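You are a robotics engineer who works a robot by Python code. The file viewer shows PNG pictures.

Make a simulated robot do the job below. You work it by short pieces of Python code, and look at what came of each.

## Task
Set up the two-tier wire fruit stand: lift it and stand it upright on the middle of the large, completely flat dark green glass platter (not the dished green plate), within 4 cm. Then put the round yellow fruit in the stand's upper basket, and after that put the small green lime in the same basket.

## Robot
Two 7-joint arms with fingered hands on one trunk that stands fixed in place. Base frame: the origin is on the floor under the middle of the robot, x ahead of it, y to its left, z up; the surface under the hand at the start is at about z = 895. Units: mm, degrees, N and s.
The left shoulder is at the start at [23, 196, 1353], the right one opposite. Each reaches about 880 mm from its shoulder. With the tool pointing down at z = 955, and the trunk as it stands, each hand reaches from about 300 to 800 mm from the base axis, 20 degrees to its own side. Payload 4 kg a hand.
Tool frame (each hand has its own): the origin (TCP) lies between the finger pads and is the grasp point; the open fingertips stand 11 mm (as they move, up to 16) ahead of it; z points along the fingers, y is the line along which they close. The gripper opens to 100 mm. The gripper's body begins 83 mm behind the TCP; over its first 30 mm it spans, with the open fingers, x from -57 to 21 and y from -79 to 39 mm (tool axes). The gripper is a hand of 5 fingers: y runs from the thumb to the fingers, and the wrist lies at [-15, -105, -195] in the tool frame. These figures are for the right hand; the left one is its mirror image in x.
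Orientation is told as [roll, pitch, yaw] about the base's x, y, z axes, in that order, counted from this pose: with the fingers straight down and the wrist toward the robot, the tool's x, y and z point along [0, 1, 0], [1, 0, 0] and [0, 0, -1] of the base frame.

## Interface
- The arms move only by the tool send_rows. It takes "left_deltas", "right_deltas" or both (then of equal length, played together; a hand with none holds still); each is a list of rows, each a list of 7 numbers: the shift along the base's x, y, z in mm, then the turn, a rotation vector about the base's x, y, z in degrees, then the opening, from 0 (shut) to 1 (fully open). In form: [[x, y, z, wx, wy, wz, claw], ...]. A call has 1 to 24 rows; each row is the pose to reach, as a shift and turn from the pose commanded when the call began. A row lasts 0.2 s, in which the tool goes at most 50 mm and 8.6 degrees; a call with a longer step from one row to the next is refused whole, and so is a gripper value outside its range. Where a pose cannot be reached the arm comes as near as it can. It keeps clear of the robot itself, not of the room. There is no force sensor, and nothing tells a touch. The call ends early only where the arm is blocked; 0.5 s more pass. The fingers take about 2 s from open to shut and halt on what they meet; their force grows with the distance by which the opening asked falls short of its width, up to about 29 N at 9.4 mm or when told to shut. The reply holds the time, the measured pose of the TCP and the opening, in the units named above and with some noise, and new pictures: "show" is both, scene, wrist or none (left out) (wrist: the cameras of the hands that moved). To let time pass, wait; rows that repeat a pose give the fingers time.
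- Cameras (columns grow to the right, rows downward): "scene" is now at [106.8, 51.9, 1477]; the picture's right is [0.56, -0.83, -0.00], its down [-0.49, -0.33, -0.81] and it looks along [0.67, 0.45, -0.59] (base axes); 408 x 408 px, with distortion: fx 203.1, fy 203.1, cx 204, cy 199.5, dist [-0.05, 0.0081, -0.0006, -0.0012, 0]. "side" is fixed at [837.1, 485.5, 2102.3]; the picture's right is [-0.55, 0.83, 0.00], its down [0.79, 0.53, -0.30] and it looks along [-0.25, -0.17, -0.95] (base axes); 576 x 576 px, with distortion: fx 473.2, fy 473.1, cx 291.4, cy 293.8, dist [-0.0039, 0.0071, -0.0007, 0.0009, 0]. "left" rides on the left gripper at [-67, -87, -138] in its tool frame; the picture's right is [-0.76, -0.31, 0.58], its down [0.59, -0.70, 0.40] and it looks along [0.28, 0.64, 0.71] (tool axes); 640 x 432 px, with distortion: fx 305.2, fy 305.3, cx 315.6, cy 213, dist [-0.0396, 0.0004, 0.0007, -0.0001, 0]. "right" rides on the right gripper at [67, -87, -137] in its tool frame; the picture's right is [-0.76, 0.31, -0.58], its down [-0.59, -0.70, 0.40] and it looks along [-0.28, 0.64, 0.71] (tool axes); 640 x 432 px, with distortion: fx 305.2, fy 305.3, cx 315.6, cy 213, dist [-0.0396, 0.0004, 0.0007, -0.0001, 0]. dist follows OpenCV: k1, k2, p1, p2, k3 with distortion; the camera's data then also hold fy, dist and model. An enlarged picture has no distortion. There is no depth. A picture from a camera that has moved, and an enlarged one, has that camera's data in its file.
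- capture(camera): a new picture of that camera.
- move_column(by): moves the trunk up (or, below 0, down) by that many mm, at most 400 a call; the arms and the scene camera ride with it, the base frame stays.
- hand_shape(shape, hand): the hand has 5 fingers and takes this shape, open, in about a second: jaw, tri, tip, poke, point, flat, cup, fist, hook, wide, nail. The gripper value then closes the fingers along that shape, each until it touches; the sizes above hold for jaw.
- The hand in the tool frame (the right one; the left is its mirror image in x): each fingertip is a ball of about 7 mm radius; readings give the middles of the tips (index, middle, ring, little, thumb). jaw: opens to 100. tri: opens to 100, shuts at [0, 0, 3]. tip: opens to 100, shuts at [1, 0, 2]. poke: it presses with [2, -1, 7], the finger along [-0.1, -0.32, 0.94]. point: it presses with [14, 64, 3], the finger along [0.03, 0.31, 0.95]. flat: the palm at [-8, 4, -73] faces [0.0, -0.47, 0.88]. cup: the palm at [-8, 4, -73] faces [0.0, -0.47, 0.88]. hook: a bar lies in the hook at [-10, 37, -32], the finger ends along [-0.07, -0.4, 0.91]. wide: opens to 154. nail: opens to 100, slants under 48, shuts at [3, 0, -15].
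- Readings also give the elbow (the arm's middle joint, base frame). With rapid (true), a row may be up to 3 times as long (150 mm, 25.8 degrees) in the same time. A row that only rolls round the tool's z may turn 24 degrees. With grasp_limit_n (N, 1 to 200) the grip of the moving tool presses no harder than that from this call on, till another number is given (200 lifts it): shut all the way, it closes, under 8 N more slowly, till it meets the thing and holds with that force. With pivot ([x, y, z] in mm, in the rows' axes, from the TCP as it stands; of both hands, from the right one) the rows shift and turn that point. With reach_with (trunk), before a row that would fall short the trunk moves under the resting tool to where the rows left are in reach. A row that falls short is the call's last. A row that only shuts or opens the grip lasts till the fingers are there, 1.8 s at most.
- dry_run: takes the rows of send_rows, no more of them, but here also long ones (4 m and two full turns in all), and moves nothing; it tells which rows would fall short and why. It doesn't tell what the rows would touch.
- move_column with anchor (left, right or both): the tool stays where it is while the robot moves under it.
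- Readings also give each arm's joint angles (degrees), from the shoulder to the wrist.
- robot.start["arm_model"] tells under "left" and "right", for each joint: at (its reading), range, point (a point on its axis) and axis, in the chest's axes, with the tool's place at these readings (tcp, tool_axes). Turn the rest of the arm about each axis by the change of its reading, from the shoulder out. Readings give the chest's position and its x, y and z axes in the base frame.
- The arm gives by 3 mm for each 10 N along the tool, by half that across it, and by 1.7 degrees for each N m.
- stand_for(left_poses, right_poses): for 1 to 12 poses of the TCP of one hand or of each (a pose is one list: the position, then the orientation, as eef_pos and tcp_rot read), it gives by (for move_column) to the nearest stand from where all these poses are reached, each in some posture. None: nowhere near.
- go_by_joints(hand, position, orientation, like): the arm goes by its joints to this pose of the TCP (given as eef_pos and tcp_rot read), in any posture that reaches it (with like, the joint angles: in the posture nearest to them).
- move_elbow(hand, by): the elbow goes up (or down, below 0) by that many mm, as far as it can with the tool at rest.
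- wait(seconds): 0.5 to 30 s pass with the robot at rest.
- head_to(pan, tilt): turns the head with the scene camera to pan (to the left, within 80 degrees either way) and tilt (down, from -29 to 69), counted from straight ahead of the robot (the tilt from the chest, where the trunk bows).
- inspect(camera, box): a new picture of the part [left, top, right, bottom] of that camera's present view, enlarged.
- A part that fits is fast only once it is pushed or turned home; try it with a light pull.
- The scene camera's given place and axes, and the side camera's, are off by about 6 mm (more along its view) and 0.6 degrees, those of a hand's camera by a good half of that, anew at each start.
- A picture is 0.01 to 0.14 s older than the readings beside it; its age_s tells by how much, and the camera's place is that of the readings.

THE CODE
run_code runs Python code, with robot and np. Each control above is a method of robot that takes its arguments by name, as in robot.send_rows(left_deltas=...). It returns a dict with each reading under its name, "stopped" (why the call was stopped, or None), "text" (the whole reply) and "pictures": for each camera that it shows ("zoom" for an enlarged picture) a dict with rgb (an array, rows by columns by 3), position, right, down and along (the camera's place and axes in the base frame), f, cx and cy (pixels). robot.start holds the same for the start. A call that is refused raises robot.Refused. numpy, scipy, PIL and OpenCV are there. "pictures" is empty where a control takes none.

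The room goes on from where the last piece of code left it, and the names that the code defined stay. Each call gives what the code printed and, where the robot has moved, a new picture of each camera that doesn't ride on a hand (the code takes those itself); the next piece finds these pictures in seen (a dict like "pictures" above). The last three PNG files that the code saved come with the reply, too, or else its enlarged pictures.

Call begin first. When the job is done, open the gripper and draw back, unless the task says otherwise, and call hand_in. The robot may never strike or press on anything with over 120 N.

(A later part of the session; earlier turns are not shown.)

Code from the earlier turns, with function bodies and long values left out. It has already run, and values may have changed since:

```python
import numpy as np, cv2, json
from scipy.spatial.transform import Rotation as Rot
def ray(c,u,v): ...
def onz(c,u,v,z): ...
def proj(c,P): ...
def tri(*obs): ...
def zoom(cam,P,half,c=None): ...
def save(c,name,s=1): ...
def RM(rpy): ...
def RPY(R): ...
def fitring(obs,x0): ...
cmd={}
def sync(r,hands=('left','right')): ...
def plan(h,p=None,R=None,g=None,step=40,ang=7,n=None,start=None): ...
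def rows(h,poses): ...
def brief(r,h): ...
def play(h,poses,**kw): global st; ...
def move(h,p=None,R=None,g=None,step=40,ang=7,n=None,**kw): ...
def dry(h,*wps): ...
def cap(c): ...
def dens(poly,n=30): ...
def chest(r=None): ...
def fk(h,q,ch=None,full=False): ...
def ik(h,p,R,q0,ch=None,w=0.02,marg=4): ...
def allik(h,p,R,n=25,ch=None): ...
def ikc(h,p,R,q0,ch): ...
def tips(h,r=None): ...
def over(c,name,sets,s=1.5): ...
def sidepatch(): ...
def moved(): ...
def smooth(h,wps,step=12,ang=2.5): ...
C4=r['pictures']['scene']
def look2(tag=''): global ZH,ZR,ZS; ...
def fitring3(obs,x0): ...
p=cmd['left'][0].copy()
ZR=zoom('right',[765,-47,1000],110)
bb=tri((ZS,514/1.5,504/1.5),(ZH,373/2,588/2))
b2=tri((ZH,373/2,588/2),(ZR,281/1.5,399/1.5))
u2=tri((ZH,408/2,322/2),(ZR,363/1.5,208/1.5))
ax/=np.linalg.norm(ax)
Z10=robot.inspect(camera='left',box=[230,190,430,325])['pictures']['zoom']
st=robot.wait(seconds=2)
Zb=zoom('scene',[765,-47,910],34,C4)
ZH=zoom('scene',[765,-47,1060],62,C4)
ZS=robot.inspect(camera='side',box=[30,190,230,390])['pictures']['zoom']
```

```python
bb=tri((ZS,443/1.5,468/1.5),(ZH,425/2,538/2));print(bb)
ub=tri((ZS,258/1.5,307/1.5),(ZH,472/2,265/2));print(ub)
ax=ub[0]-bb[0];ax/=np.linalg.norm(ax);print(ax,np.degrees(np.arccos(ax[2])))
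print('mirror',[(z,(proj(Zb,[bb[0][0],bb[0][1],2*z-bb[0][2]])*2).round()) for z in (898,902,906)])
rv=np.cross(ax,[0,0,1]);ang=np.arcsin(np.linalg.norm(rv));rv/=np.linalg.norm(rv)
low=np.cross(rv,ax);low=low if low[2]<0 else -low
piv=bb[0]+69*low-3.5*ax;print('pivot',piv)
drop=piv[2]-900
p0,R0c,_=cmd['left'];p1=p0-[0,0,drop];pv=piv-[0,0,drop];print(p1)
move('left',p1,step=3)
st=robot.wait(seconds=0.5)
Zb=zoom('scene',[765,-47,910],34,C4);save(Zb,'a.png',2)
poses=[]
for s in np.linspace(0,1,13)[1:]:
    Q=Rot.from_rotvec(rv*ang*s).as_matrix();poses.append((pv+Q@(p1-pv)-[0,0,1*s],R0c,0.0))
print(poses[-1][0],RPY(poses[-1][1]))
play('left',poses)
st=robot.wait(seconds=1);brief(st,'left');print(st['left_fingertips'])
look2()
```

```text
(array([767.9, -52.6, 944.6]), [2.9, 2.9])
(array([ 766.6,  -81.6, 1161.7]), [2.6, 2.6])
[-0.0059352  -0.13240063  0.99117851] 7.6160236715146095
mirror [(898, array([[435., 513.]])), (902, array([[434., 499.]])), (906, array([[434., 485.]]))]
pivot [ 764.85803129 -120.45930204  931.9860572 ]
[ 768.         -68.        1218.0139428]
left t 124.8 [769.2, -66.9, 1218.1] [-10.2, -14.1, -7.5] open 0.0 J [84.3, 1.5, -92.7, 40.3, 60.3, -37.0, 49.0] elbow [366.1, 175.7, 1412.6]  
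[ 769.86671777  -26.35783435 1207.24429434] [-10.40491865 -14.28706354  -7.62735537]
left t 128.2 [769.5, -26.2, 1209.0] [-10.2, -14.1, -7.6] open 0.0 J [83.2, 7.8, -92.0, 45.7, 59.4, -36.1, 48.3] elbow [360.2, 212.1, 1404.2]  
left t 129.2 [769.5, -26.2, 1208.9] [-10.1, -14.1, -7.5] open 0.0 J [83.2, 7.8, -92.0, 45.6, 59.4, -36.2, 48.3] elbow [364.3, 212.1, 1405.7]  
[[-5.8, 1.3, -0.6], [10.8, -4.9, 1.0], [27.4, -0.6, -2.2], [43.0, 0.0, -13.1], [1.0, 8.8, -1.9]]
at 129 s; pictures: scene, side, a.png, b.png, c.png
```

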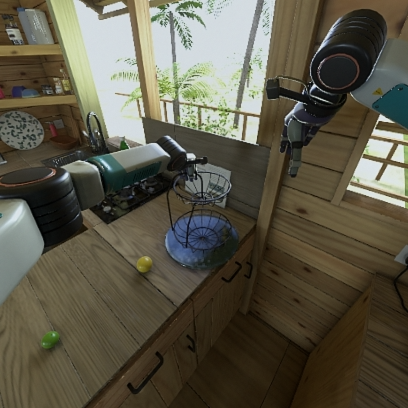

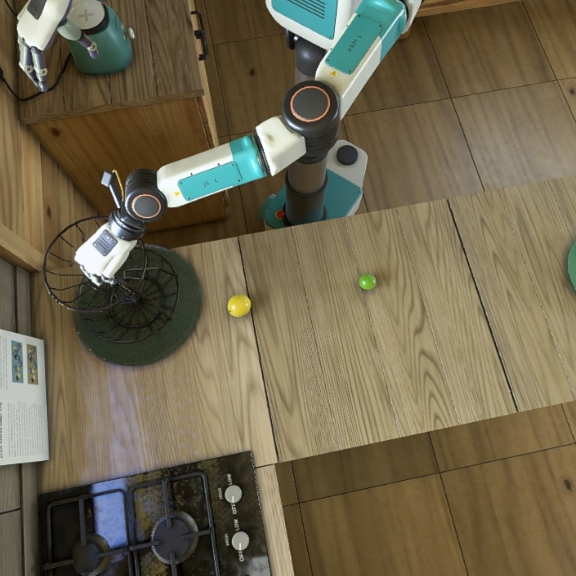

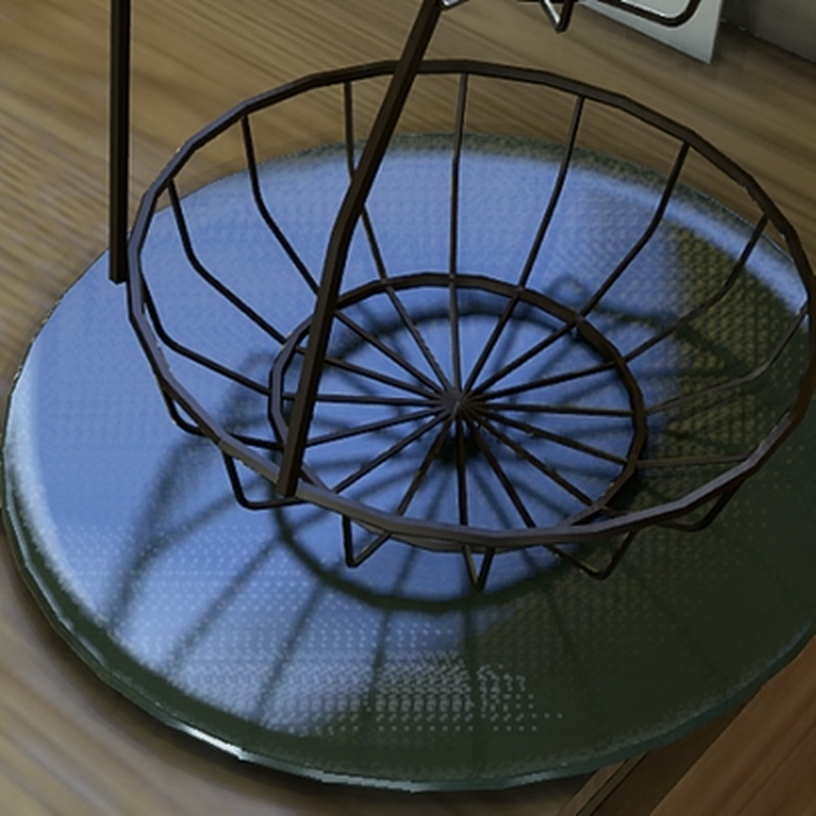

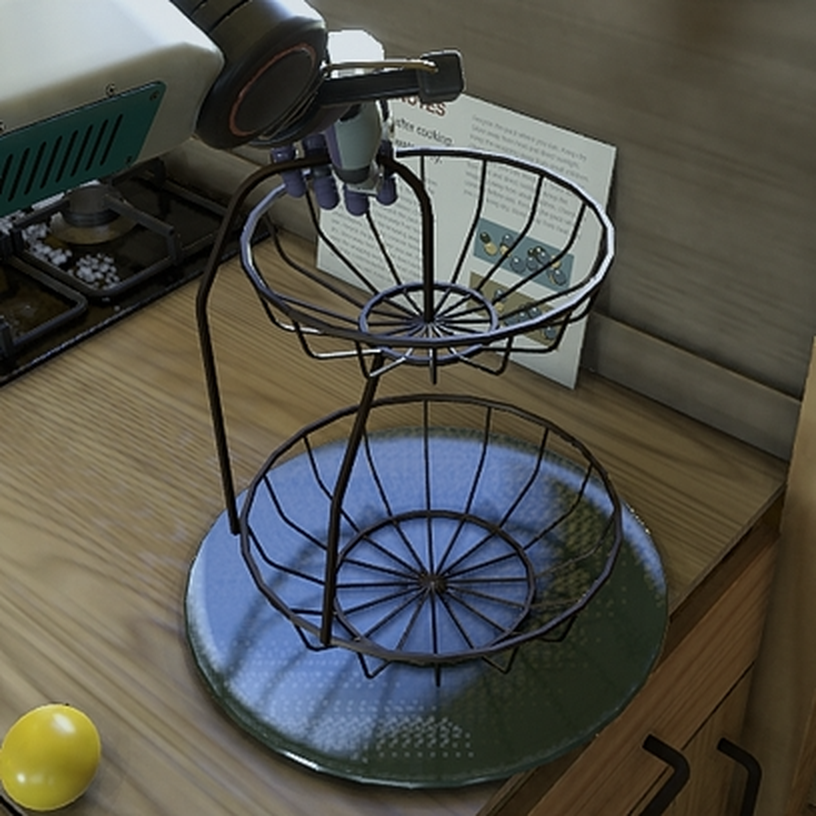

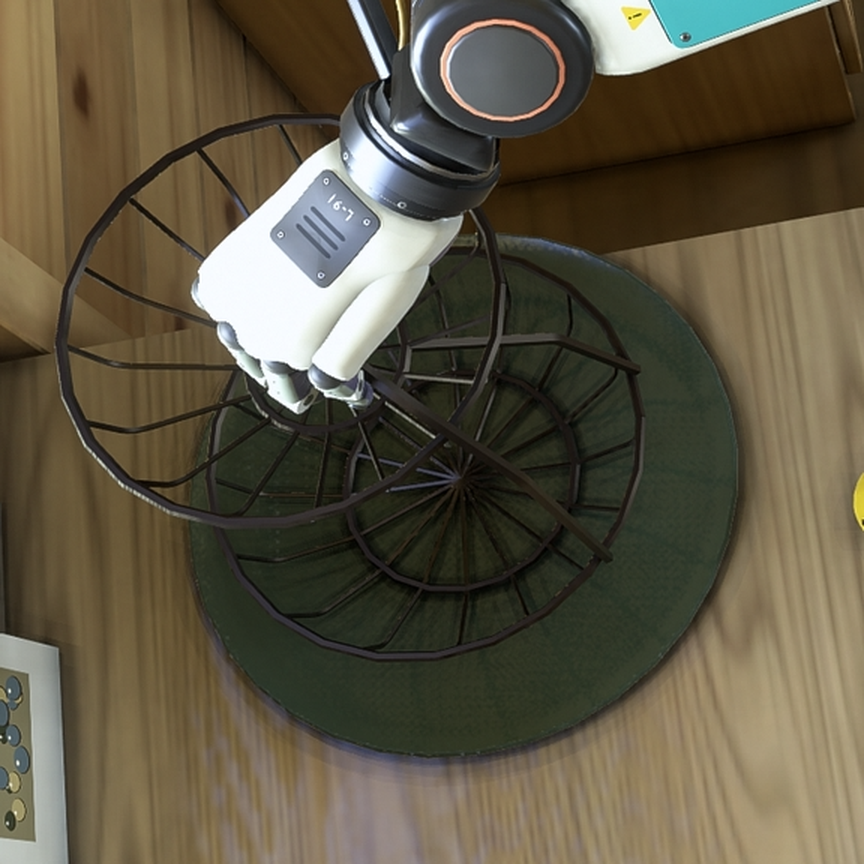

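```python
print(tri((ZS,460/1.5,480/1.5),(ZH,432/2,583/2)))
for g in (0.1,0.25,0.5):
    move('left',g=g,n=1);print(g,st['left_fingertips'])
st=robot.wait(seconds=1);brief(st,'left');print(st['left_fingertips'])
look2();Z10=robot.inspect(camera='left',box=[220,170,480,346])['pictures']['zoom'];over(Z10,'a.png',[])
```

```text
(array([765.6, -57.3, 904. ]), [2.5, 2.5])
left t 134.9 [770.9, -27.8, 1205.8] [-10.1, -14.1, -7.5] open 0.0 J [83.1, 7.4, -91.9, 45.0, 59.7, -36.0, 47.8] elbow [362.0, 211.3, 1407.1]  
0.1 [[-6.9, 1.7, 1.0], [10.5, -3.9, -3.0], [26.6, 13.4, 0.0], [42.0, 13.7, -11.2], [0.8, 6.2, -3.3]]
left t 140.1 [770.9, -27.8, 1205.8] [-10.1, -14.1, -7.5] open 12.9 J [83.1, 7.4, -91.9, 45.0, 59.7, -36.0, 47.8] elbow [362.0, 211.3, 1407.1]  
0.25 [[-6.4, 3.2, -0.9], [9.7, -3.9, -4.6], [26.9, 20.4, 0.0], [41.9, 20.5, -11.0], [1.1, 7.6, -6.1]]
left t 141.6 [770.9, -27.8, 1205.8] [-10.1, -14.1, -7.5] open 49.4 J [83.1, 7.4, -91.9, 45.0, 59.7, -36.0, 47.8] elbow [362.0, 211.3, 1407.1]  
0.5 [[-5.6, 32.3, 4.1], [11.4, 32.1, 4.2], [28.6, 33.0, -0.2], [42.3, 33.7, -12.7], [-0.6, -32.4, 3.0]]
left t 142.6 [770.9, -27.7, 1205.8] [-10.1, -14.1, -7.5] open 49.4 J [83.1, 7.4, -91.9, 45.0, 59.7, -36.0, 47.8] elbow [362.0, 211.3, 1407.1]  
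[[-5.6, 32.3, 4.1], [11.4, 32.1, 4.2], [28.6, 33.0, -0.2], [42.3, 33.7, -12.7], [-0.6, -32.4, 3.0]]
at 143 s; pictures: scene, side, b.png, c.png, a.png
```

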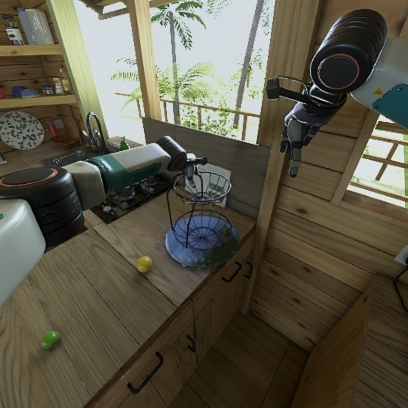

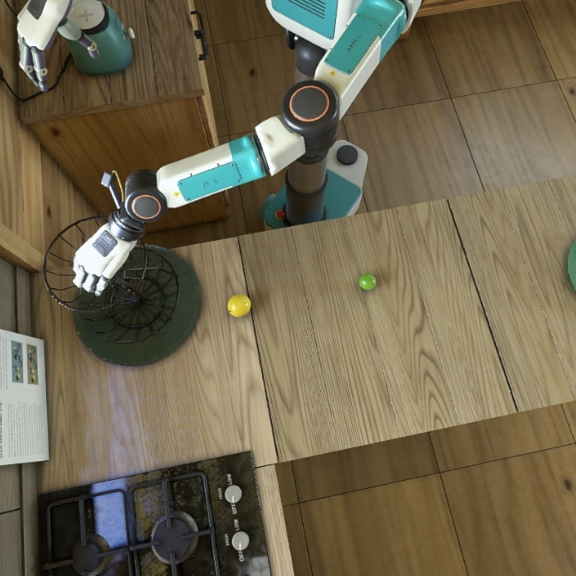

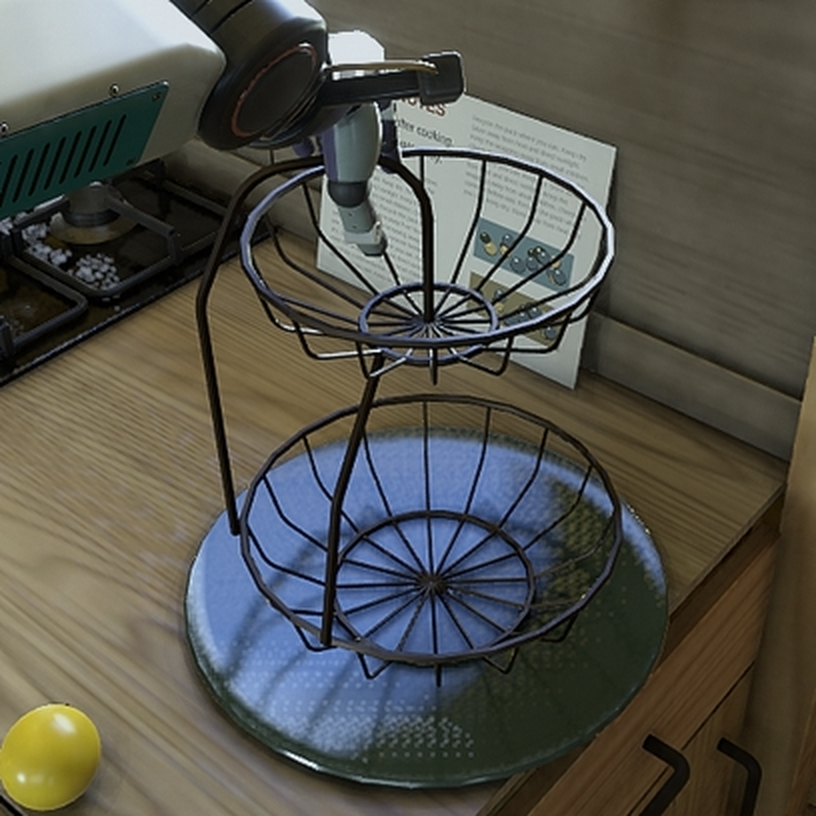

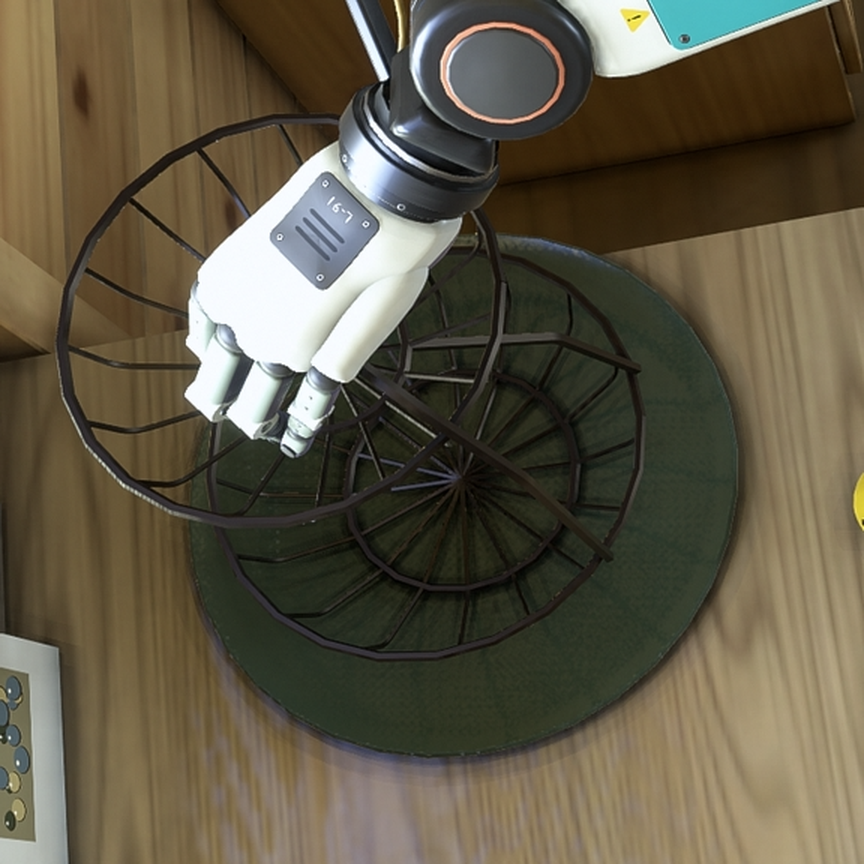

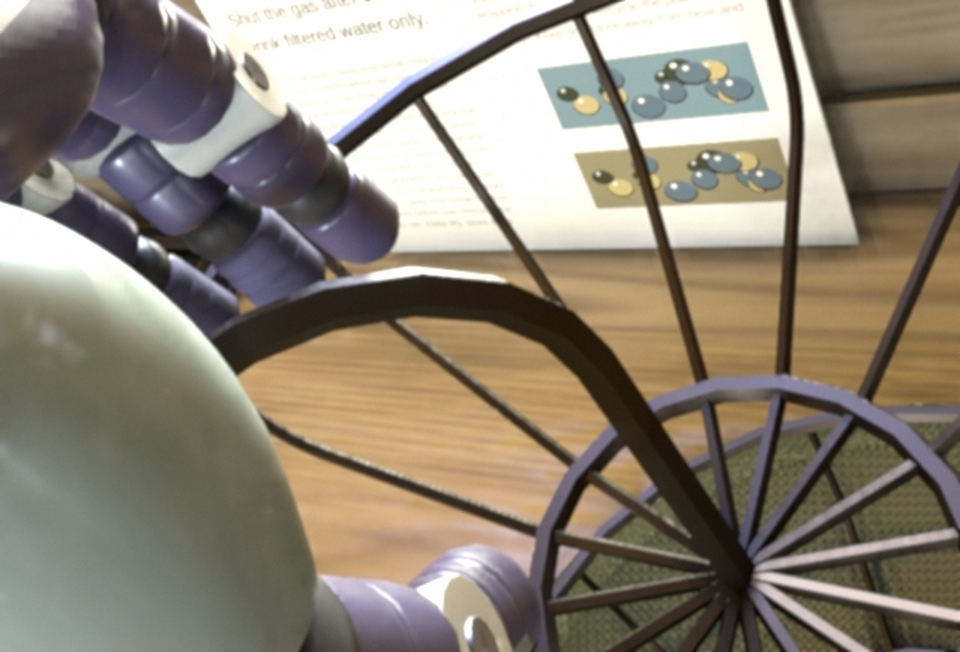

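```python
p=cmd['left'][0].copy()
move('left',p+[-6,0,75],step=8)
move('left',[720,40,1320],[0,-12,0],step=20)
move('left',[600,230,1300],[0,-5,20],g=1.0,step=30)
look2();L3=cap('left');save(L3,'a.png',1.5)
```

```text
left t 144.9 [764.1, -26.2, 1281.3] [-10.2, -14.0, -7.5] open 49.4 J [89.2, 10.1, -89.9, 51.1, 62.4, -43.0, 47.7] elbow [366.0, 224.9, 1445.4]  
left t 146.3 [720.8, 40.0, 1320.7] [0.2, -12.1, 0.0] open 49.4 J [98.4, 19.2, -96.8, 70.4, 56.4, -60.7, 62.7] elbow [352.2, 279.2, 1491.1]  
left t 148.3 [601.4, 231.7, 1301.1] [0.1, -5.2, 19.9] open 100.0 J [101.3, 49.3, -98.8, 102.6, 55.9, -76.9, 78.1] elbow [263.7, 438.2, 1492.5]
at 148 s; pictures: scene, side, b.png, c.png, a.png
```

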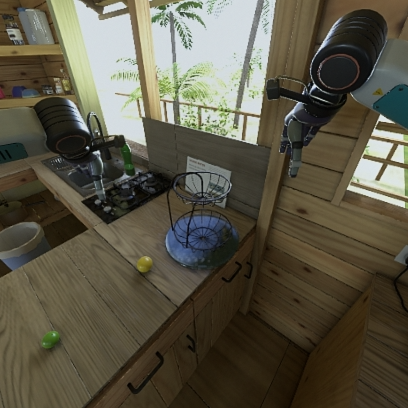

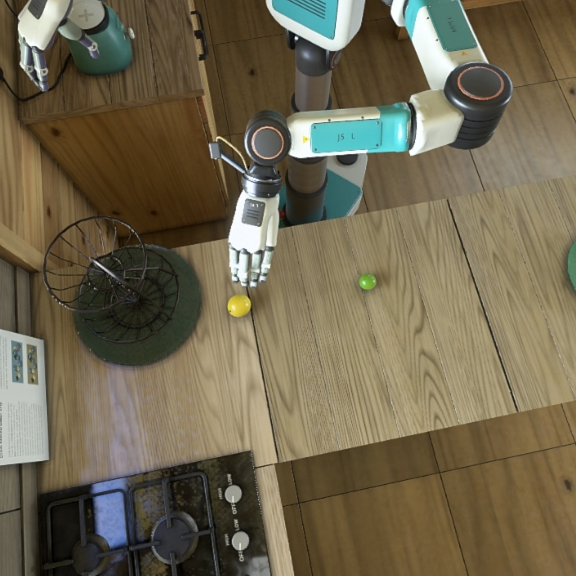

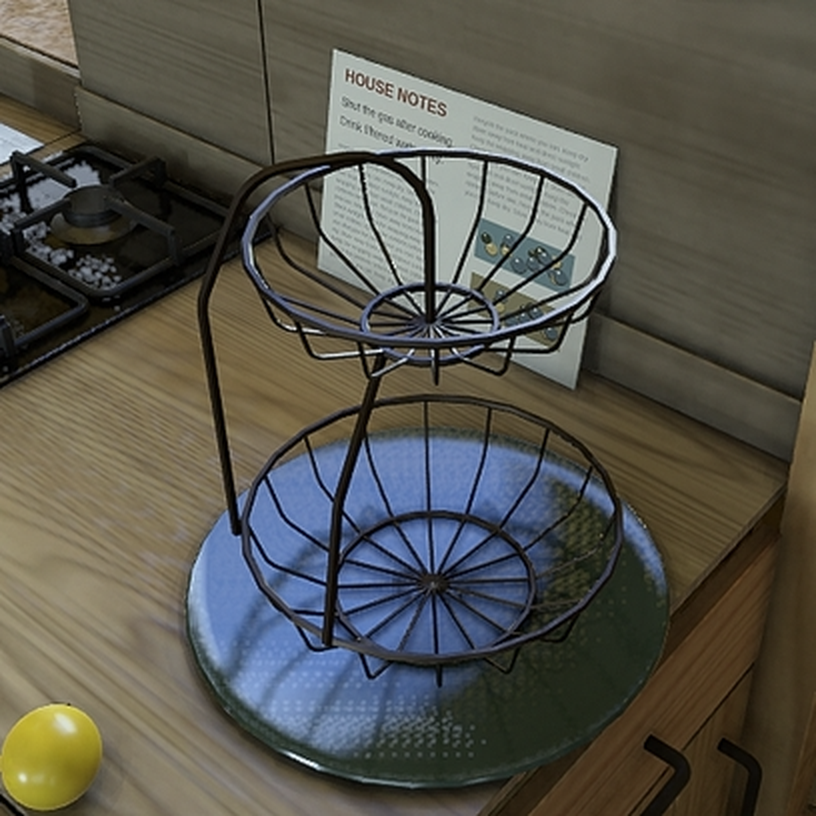

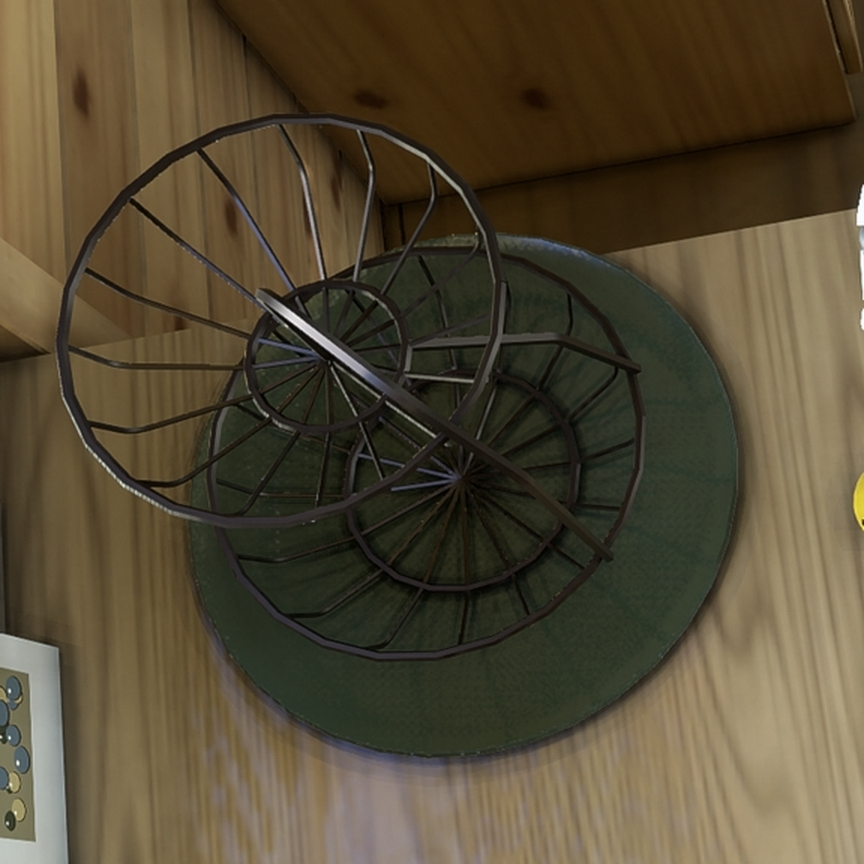

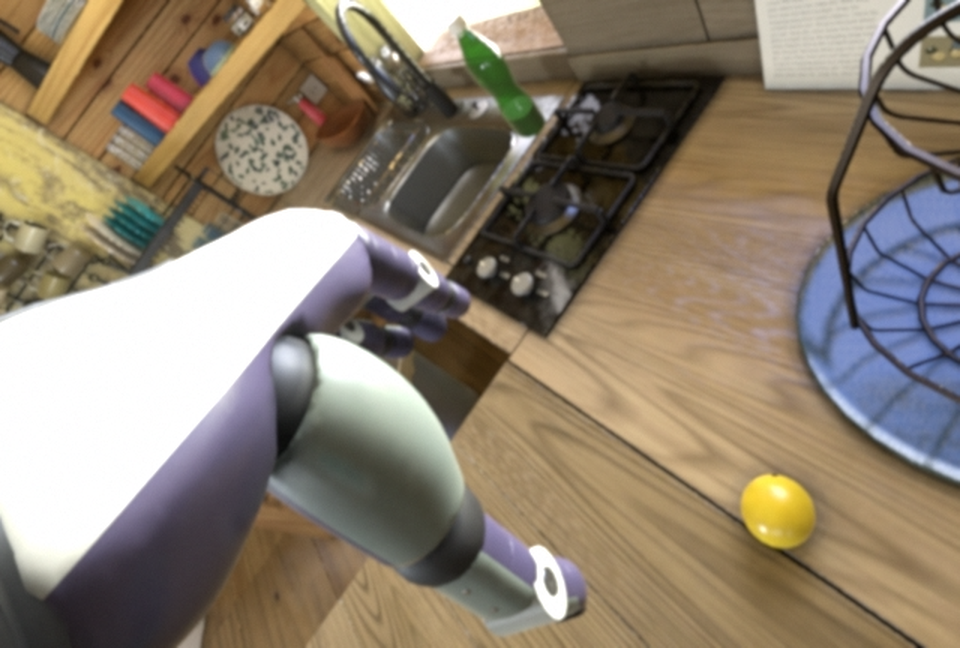

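```python
SC=np.array([765.5,-57.])
print('upper ctr',tri((ZS,327/1.5,356/1.5),(ZH,430/2,326/2)))
print('rim',fitring([(ZS,np.array([(62,350),(130,198),(300,118),(430,157),(500,290),(455,425),(240,523),(100,452)])/1.5),(ZH,np.array([(244,250),(430,154),(613,250),(430,345),(300,315),(570,305)])/2)],[765,-57,1185,105]))
# spoke bend seen at the right in the head view, assumed to lie in the vertical plane through the axis
for u,v in [(583,313),(553,348),(500,325),(272,325),(305,356)]:
    p,d=ray(ZH,u/2,v/2)
    print((u,v),[(z,round(float(np.linalg.norm(onz(ZH,u/2,v/2,z)[:2]-SC)))) for z in (1122,1130,1138,1146,1154)])
def blob(c,kind):
    hsv=cv2.cvtColor(c['rgb'],cv2.COLOR_RGB2HSV)
    if kind=='y': m=(hsv[...,0]>=19)&(hsv[...,0]<=34)&(hsv[...,1]>165)&(hsv[...,2]>70)
    else: m=(hsv[...,0]>=36)&(hsv[...,0]<=58)&(hsv[...,1]>130)&(hsv[...,2]>45)
    m=cv2.morphologyEx(m.astype(np.uint8),cv2.MORPH_OPEN,np.ones((3,3)))
    cs,_=cv2.findContours(m,cv2.RETR_EXTERNAL,cv2.CHAIN_APPROX_NONE);cn=cv2.convexHull(max(cs,key=cv2.contourArea))[:,0].astype(float)
    cn=dens(np.r_[cn,cn[:1]],6);D=np.array([ray(c,u,v)[1] for u,v in cn])
    a=np.linalg.lstsq(D,np.ones(len(D)),rcond=None)[0];a/=np.linalg.norm(a);an=np.arccos(D@a)
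    u,v=proj(c,c['position']+a*500)[0]
    return (c,u,v),np.sin(np.percentile(an,[5,50,95]))
def fruit(kind,P,cams):
    obs=[];rs=[]
    for cam in cams:
        z=zoom(cam,P,{'scene':34,'side':48}.get(cam,50));o,s=blob(z,kind);obs.append(o);rs.append(s)
    X,e=tri(*obs);print(X,e,[(np.linalg.norm(X-o[0]['position'])*s*2).round(1) for o,s in zip(obs,rs)]);return X,obs
X,obs=fruit('y',[625,182,922],['side','scene','left'])
print(tri(obs[0],obs[1]),tri(obs[0],obs[2]),tri(obs[1],obs[2]))
save(obs[0][0],'a.png')
st=robot.hand_shape(shape='tri',hand='left');print(st['left_fingertips'])
move('left',g=0.5,n=1);print(st['left_fingertips'])
```

```text
upper ctr (array([ 764.5,  -57. , 1122.4]), [1.8, 1.8])
rim (array([ 764.7,  -54.7, 1184.2,  103.9]), np.float64(4.3))
(583, 313) [(1122, 95), (1130, 93), (1138, 92), (1146, 92), (1154, 94)]
(553, 348) [(1122, 77), (1130, 79), (1138, 83), (1146, 89), (1154, 95)]
(500, 325) [(1122, 44), (1130, 44), (1138, 47), (1146, 53), (1154, 60)]
(272, 325) [(1122, 93), (1130, 92), (1138, 92), (1146, 93), (1154, 96)]
(305, 356) [(1122, 76), (1130, 80), (1138, 85), (1146, 91), (1154, 98)]
[625.2 178.7 922. ] [4.5, 4.9, 5.6] [array([55.4, 57.2, 59.5]), array([53.1, 55.6, 57.3]), array([55.8, 57.2, 60.7])]
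(array([628.5, 180.1, 922.3]), [3.5, 3.5]) (array([623.4, 178.1, 902.6]), [0.0, 0.0]) (array([617.4, 173.9, 938.5]), [1.3, 1.3])
[[-8.5, 54.8, -1.0], [8.4, 56.9, 4.8], [23.6, -15.4, -35.7], [33.5, -13.7, -42.6], [-0.5, -57.8, 2.7]]
left t 151.3 [600.9, 230.9, 1299.3] [0.2, -5.2, 19.9] open 37.5 J [101.3, 49.2, -98.8, 102.5, 56.0, -77.0, 78.1] elbow [264.0, 437.6, 1492.8]  
[[-8.2, 26.4, 3.4], [9.8, 22.6, 1.9], [23.7, -16.7, -43.4], [31.8, -16.6, -52.3], [-0.8, -17.1, 0.2]]
at 151 s; pictures: scene, side, a.png
```

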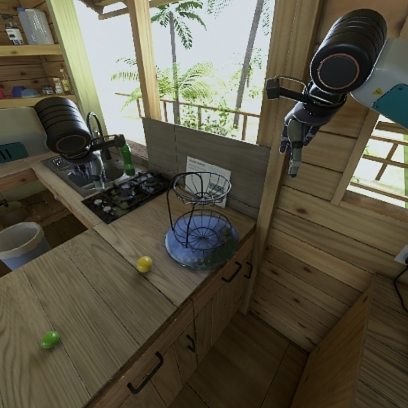

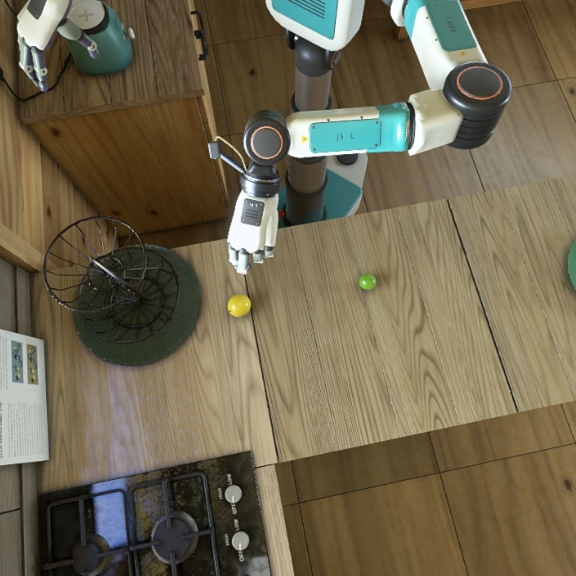

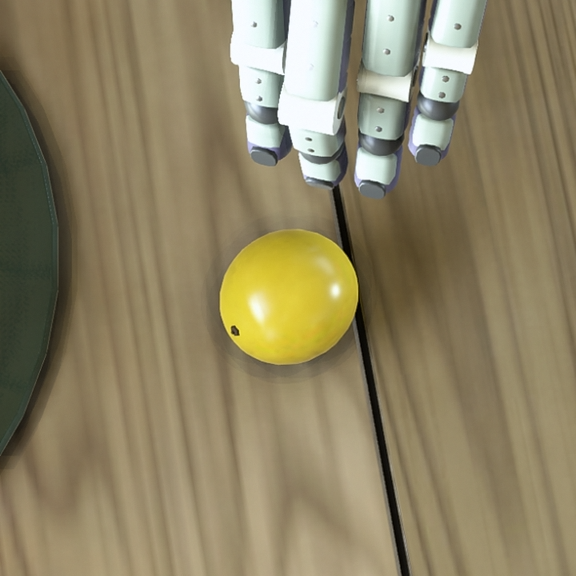

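```python
st=robot.hand_shape(shape='jaw',hand='left');cmd['left'][2]=1.0
move('left',[480,500,1380],[0,-10,45],step=35)
move('left',[400,680,1420],[0,-20,55],step=35)
move('right',[520,-80,1390],[0,-10,0],step=35)
st=robot.move_column(by=-170);sync(st);brief(st,'left');brief(st,'right');print(st['chest position'])
st=robot.hand_shape(shape='tri',hand='right');print(st['right_fingertips'])
r=robot.head_to(pan=10,tilt=35);C5=r['pictures']['scene']
dry('right',([560,100,1150],[0,-12,20]),([622,178,1020],[0,-12,30]),([622,178,922],[0,-12,30]),([622,178,1020],[0,-12,30]),([560,80,1280],[0,-12,25]),([795,-93,1290],[0,-12,15]),([795,-93,1153],[0,-12,15]))
```

```text
left t 155.3 [479.5, 500.0, 1379.5] [-0.1, -9.9, 45.0] open 98.9 J [108.3, 83.0, -91.6, 110.6, 53.6, -88.4, 68.2] elbow [88.9, 532.8, 1471.1]  
left t 157.7 [398.7, 681.0, 1419.6] [-0.2, -20.0, 55.1] open 98.9 J [107.9, 98.5, -84.2, 101.5, 45.6, -79.2, 52.8] elbow [-1.9, 538.7, 1441.6]  
right t 159.2 [518.8, -78.5, 1390.5] [0.0, -9.8, 0.2] open 99.9 J [89.8, 37.9, -67.6, 117.9, -126.2, 97.4, -110.0] elbow [308.4, -384.5, 1454.5]  
left t 161.5 [399.9, 680.4, 1379.0] [-0.2, -20.0, 55.3] open 98.9 J [102.9, 99.5, -82.5, 102.6, 45.2, -76.8, 55.4] elbow [-6.1, 540.6, 1416.5]  
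right t 161.5 [519.5, -80.7, 1349.3] [0.2, -9.7, 0.3] open 99.9 J [88.9, 38.9, -69.4, 118.9, -127.3, 95.6, -108.9] elbow [304.6, -390.9, 1422.8]  
[2.1, 0.9, 1418.1]
[[9.3, 54.3, -0.1], [-9.2, 56.6, 3.6], [-24.8, -16.1, -37.8], [-35.8, -13.6, -39.1], [-0.3, -57.2, 3.7]]
every row is in reach
right fingertips at the last pose, as now bent (base frame): [[844.0, -71.0, 1165.0], [851.0, -87.0, 1161.0], [776.0, -123.0, 1190.0], [778.0, -133.0, 1197.0], [740.0, -108.0, 1138.0]]
at 164 s; pictures: scene, side
```

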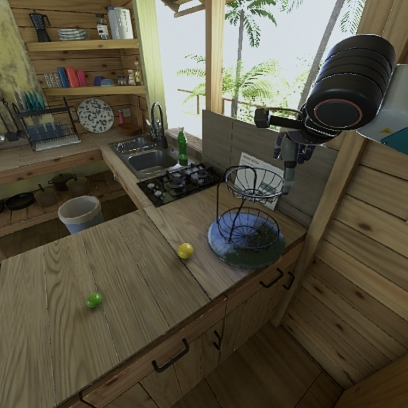

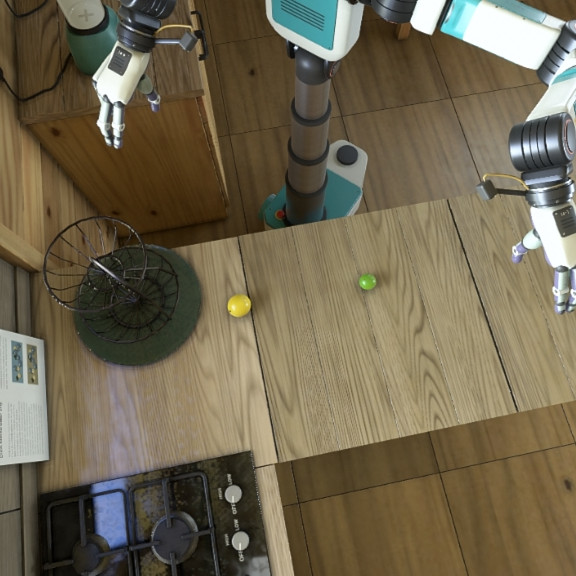

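```python
st=robot.wait(seconds=1);print(st['text'])
```

```text
t: 164.6
left_eef_pos: [399.9, 680.4, 1379.1]
left_tcp_rot: [-0.2, -20.0, 55.3]
left_opening: 98.9
left_shape: jaw
left_fingertips: [[-5.9, 55.9, -0.7], [10.8, 56.9, 3.7], [27.8, 58.1, -0.4], [43.0, 53.0, -21.0], [-0.4, -57.6, 3.2]]
left_joint angles: [102.9, 99.5, -82.5, 102.6, 45.2, -76.8, 55.4]
left_elbow: [-6.1, 540.6, 1416.5]
right_eef_pos: [519.5, -80.7, 1349.3]
right_tcp_rot: [0.3, -9.7, 0.2]
right_opening: 99.8
right_shape: tri
right_fingertips: [[9.3, 54.3, -0.1], [-9.2, 56.6, 3.6], [-23.7, -17.5, -41.3], [-34.0, -15.7, -48.2], [-0.3, -57.2, 3.7]]
right_joint angles: [88.9, 38.9, -69.4, 118.9, -127.3, 95.6, -108.9]
right_elbow: [304.6, -390.9, 1422.8]
trunk travel left (down, up): [-615.0, 132.0]
chest position: [2.0, 0.9, 1418.1]
chest axes: [[1.0, -0.0001, -0.0041], [0.0001, 1.0, -0.0001], [0.0041, 0.0001, 1.0]]
head pan, tilt: [10.0, 35.1]
at 165 s; pictures: scene, side
```

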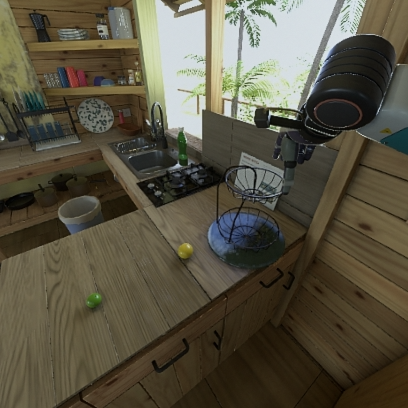

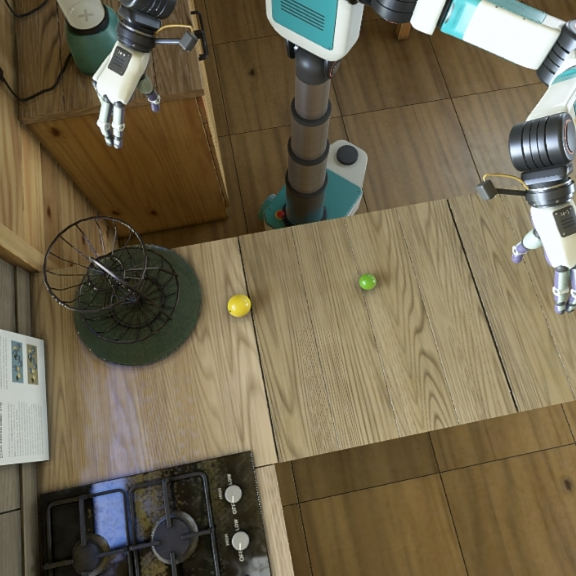

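```python
st=robot.move_column(by=-80);print(st['text']);sync(st)
```

```text
t: 166.3
left_eef_pos: [401.0, 680.1, 1355.5]
left_tcp_rot: [-0.2, -20.0, 55.3]
left_opening: 98.9
left_shape: jaw
left_fingertips: [[-5.9, 55.9, -0.7], [10.8, 56.9, 3.7], [27.8, 58.1, -0.4], [43.0, 53.0, -21.0], [-0.4, -57.6, 3.2]]
left_joint angles: [99.4, 100.5, -82.1, 103.4, 44.7, -74.5, 57.7]
left_elbow: [-10.8, 538.2, 1409.8]
right_eef_pos: [519.8, -79.7, 1326.1]
right_tcp_rot: [0.3, -9.7, 0.2]
right_opening: 99.8
right_shape: tri
right_fingertips: [[9.3, 54.3, -0.1], [-9.2, 56.6, 3.6], [-23.7, -17.5, -41.3], [-34.0, -15.7, -48.2], [-0.3, -57.2, 3.7]]
right_joint angles: [87.6, 39.4, -70.7, 119.8, -129.0, 94.4, -107.9]
right_elbow: [308.5, -392.9, 1406.9]
right hand out of reach, approached as far as the arm can: row 1
trunk travel left (down, up): [-608.0, 139.0]
chest position: [2.4, 1.1, 1409.9]
chest axes: [[1.0, -0.0001, -0.0046], [0.0001, 1.0, -0.0001], [0.0046, 0.0001, 1.0]]
head pan, tilt: [10.0, 35.1]
at 166 s; pictures: scene, side
```

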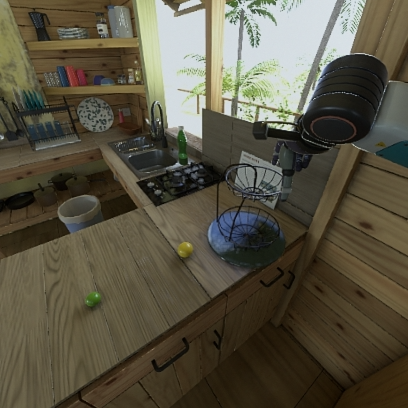

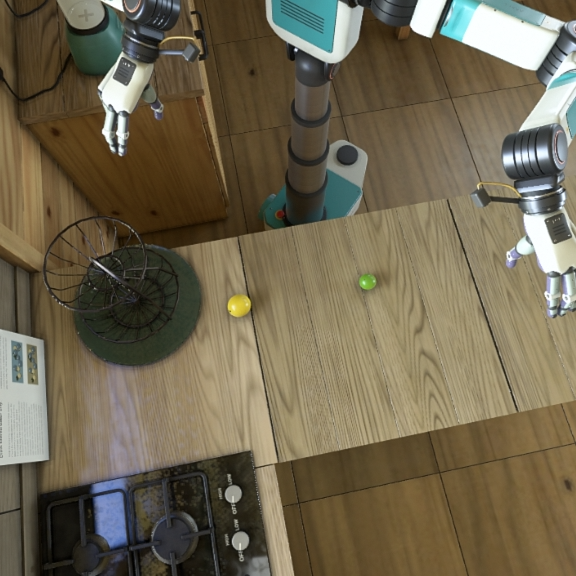

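```python
print(robot.dry_run(right_deltas=[[0,0,0,0,0,0,1]])['text'])
move('right',[560,110,1230],[0,-12,20],step=25)
st=robot.move_column(by=-80);print(st['text']);sync(st)
```

```text
every row is in reach
right fingertips at the last pose, as now bent (base frame): [[573.0, -72.0, 1336.0], [575.0, -90.0, 1332.0], [495.0, -105.0, 1364.0], [495.0, -115.0, 1371.0], [462.0, -81.0, 1313.0]]
right t 168.7 [558.3, 108.6, 1229.6] [-0.3, -12.0, 20.0] open 99.8 J [81.3, 15.9, -81.5, 99.4, -141.5, 74.8, -114.5] elbow [356.8, -263.1, 1362.3]  
t: 170.3
left_eef_pos: [399.4, 681.3, 1274.9]
left_tcp_rot: [-0.2, -20.0, 55.3]
left_opening: 98.9
left_shape: jaw
left_fingertips: [[-5.9, 55.9, -0.7], [10.8, 56.9, 3.7], [27.8, 58.1, -0.4], [43.0, 53.0, -21.0], [-0.4, -57.6, 3.2]]
left_joint angles: [62.3, 104.6, -53.0, 103.8, 49.3, -67.5, 64.5]
left_elbow: [-23.4, 532.8, 1376.9]
right_eef_pos: [559.6, 109.3, 1150.3]
right_tcp_rot: [-0.2, -12.1, 20.0]
right_opening: 99.8
right_shape: tri
right_fingertips: [[9.3, 54.3, -0.1], [-9.2, 56.6, 3.6], [-23.7, -17.5, -41.3], [-34.0, -15.7, -48.2], [-0.3, -57.2, 3.7]]
right_joint angles: [90.1, 16.5, -91.1, 99.9, -137.2, 69.5, -107.4]
right_elbow: [360.1, -266.0, 1327.2]
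trunk travel left (down, up): [-528.0, 219.0]
chest position: [5.0, -0.3, 1331.7]
chest axes: [[0.9999, -0.0001, -0.0146], [0.0001, 1.0, -0.0001], [0.0146, 0.0001, 0.9999]]
head pan, tilt: [10.0, 35.1]
at 170 s; pictures: scene, side
```

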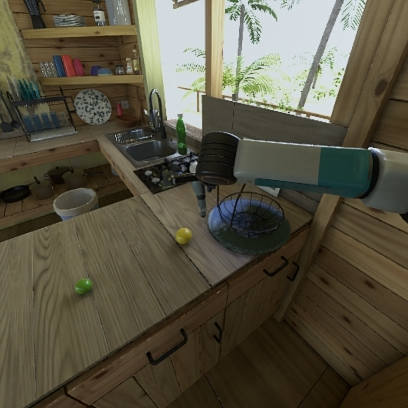

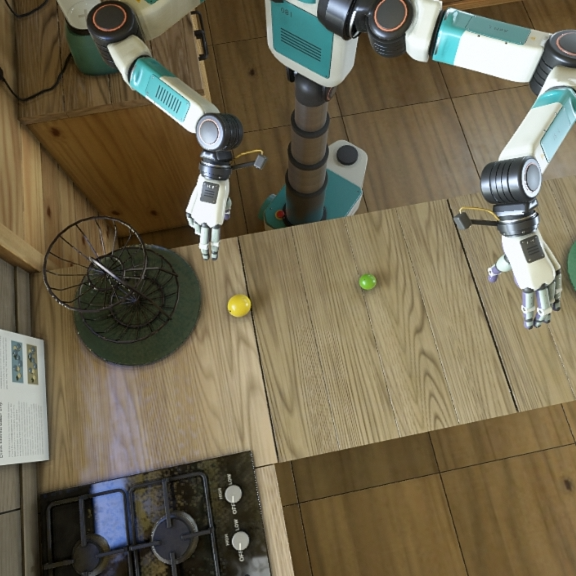

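```python
dry('right',([615,170,1030],[0,-12,50]),([624,180,922],[0,-12,50]),([615,170,1030],[0,-12,50]),([560,80,1280],[0,-12,25]),([795,-93,1290],[0,-12,15]),([795,-93,1153],[0,-12,15]))
oA=blob(zoom('right',[625,180,922],50),'y')[0]
move('right',[612,168,1040],[0,-12,50],step=20,g=1.0)
st=robot.wait(seconds=0.5);brief(st,'right')
X,obs=fruit('y',[625,180,922],['side','right'])
print(tri(oA,obs[1]),onz(*obs[1],923),onz(*oA,923),onz(*obs[0],923))
RR=cap('right');over(RR,'a.png',[(tips('right'),'red'),(X,'blue')])
```

```text
every row is in reach
right fingertips at the last pose, as now bent (base frame): [[844.0, -71.0, 1164.0], [851.0, -87.0, 1161.0], [776.0, -123.0, 1189.0], [778.0, -133.0, 1196.0], [740.0, -108.0, 1138.0]]
right t 172.2 [612.1, 166.7, 1040.6] [0.4, -11.8, 50.0] open 99.8 J [82.5, 8.0, -98.7, 70.0, -113.3, 31.1, -154.8] elbow [365.7, -213.9, 1277.0]  
right t 172.7 [612.2, 166.8, 1040.5] [0.4, -11.9, 49.7] open 99.8 J [82.5, 8.1, -98.7, 70.0, -113.4, 31.1, -154.6] elbow [363.8, -214.3, 1276.4]  
[625.9 183.2 920.7] [0.9, 0.9] [array([54.6, 58.1, 59.8]), array([53.8, 56.9, 58.6])]
(array([623.5, 182.7, 925.6]), [0.9, 0.9]) [623.97782852 183.36483875 923.        ] [625.98453786 183.09328154 923.        ] [626.77700688 183.01418982 923.        ]
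at 173 s; pictures: scene, side, a.png
```

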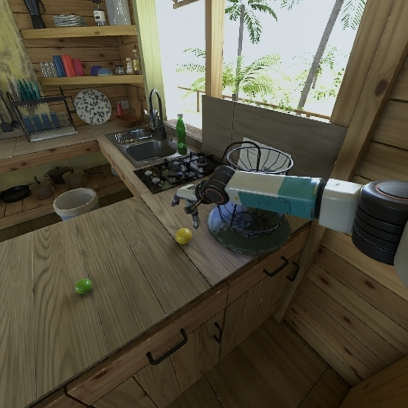

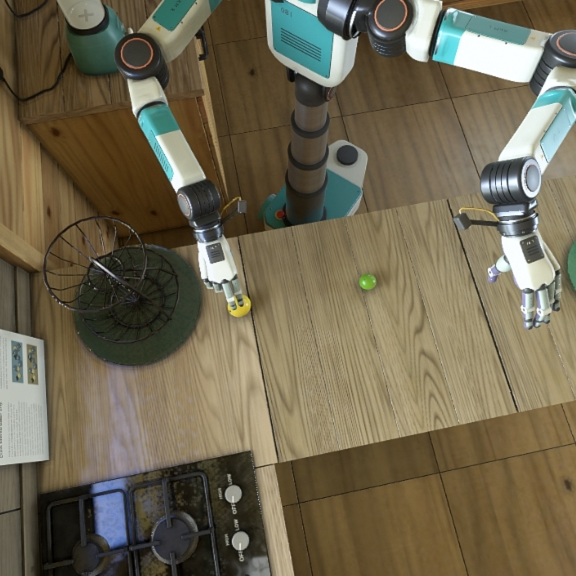

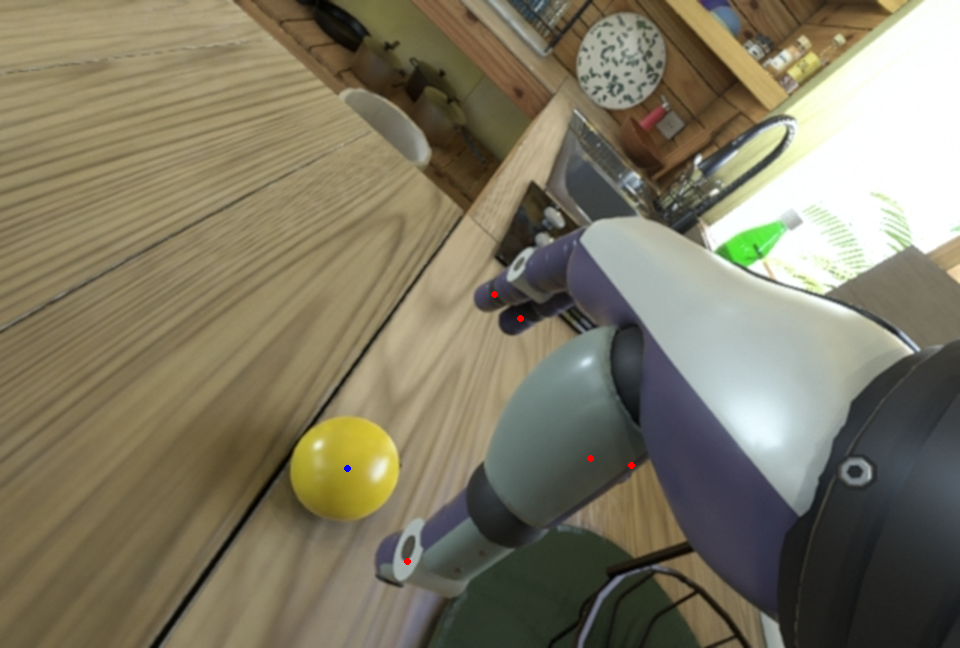

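```python
LP=np.array([625,183,923.])
move('right',LP+[-4,-5,50],step=12,g=0.88)
o,s=blob(zoom('right',LP,70),'y');Xn=onz(*o,923);print(Xn,s*2*np.linalg.norm(Xn-o[0]['position']))
if np.linalg.norm(Xn-LP)<7:
    move('right',LP,step=8)
    st=robot.wait(seconds=0.5);brief(st,'right');print(st['right_fingertips'])
RR=cap('right');over(RR,'a.png',[(tips('right'),'red'),(LP,'blue')])
over(zoom('scene',LP+[0,0,20],34),'b.png',[],2)
```

```text
right t 174.4 [620.0, 177.3, 972.5] [0.3, -12.0, 49.9] open 87.8 J [76.1, 2.8, -100.7, 58.7, -111.7, 24.8, -160.8] elbow [356.8, -184.6, 1239.4]  
[622.45954677 182.58913259 923.        ] [52.20153907 55.5155676  57.0248193 ]
right t 176.2 [624.1, 183.7, 921.8] [0.4, -11.9, 49.8] open 87.8 J [70.8, -2.0, -101.3, 47.5, -104.7, 20.2, -171.6] elbow [346.6, -151.1, 1209.3]  
right t 176.7 [624.0, 183.8, 921.8] [0.4, -11.9, 49.8] open 87.8 J [70.8, -2.0, -101.3, 47.6, -104.8, 20.2, -171.5] elbow [346.6, -151.1, 1209.3]  
[[8.9, 50.1, 1.5], [-9.5, 51.6, 3.9], [-23.7, -17.5, -41.3], [-34.0, -15.7, -48.2], [-0.1, -51.0, 3.4]]
at 177 s; pictures: scene, side, a.png, b.png
```

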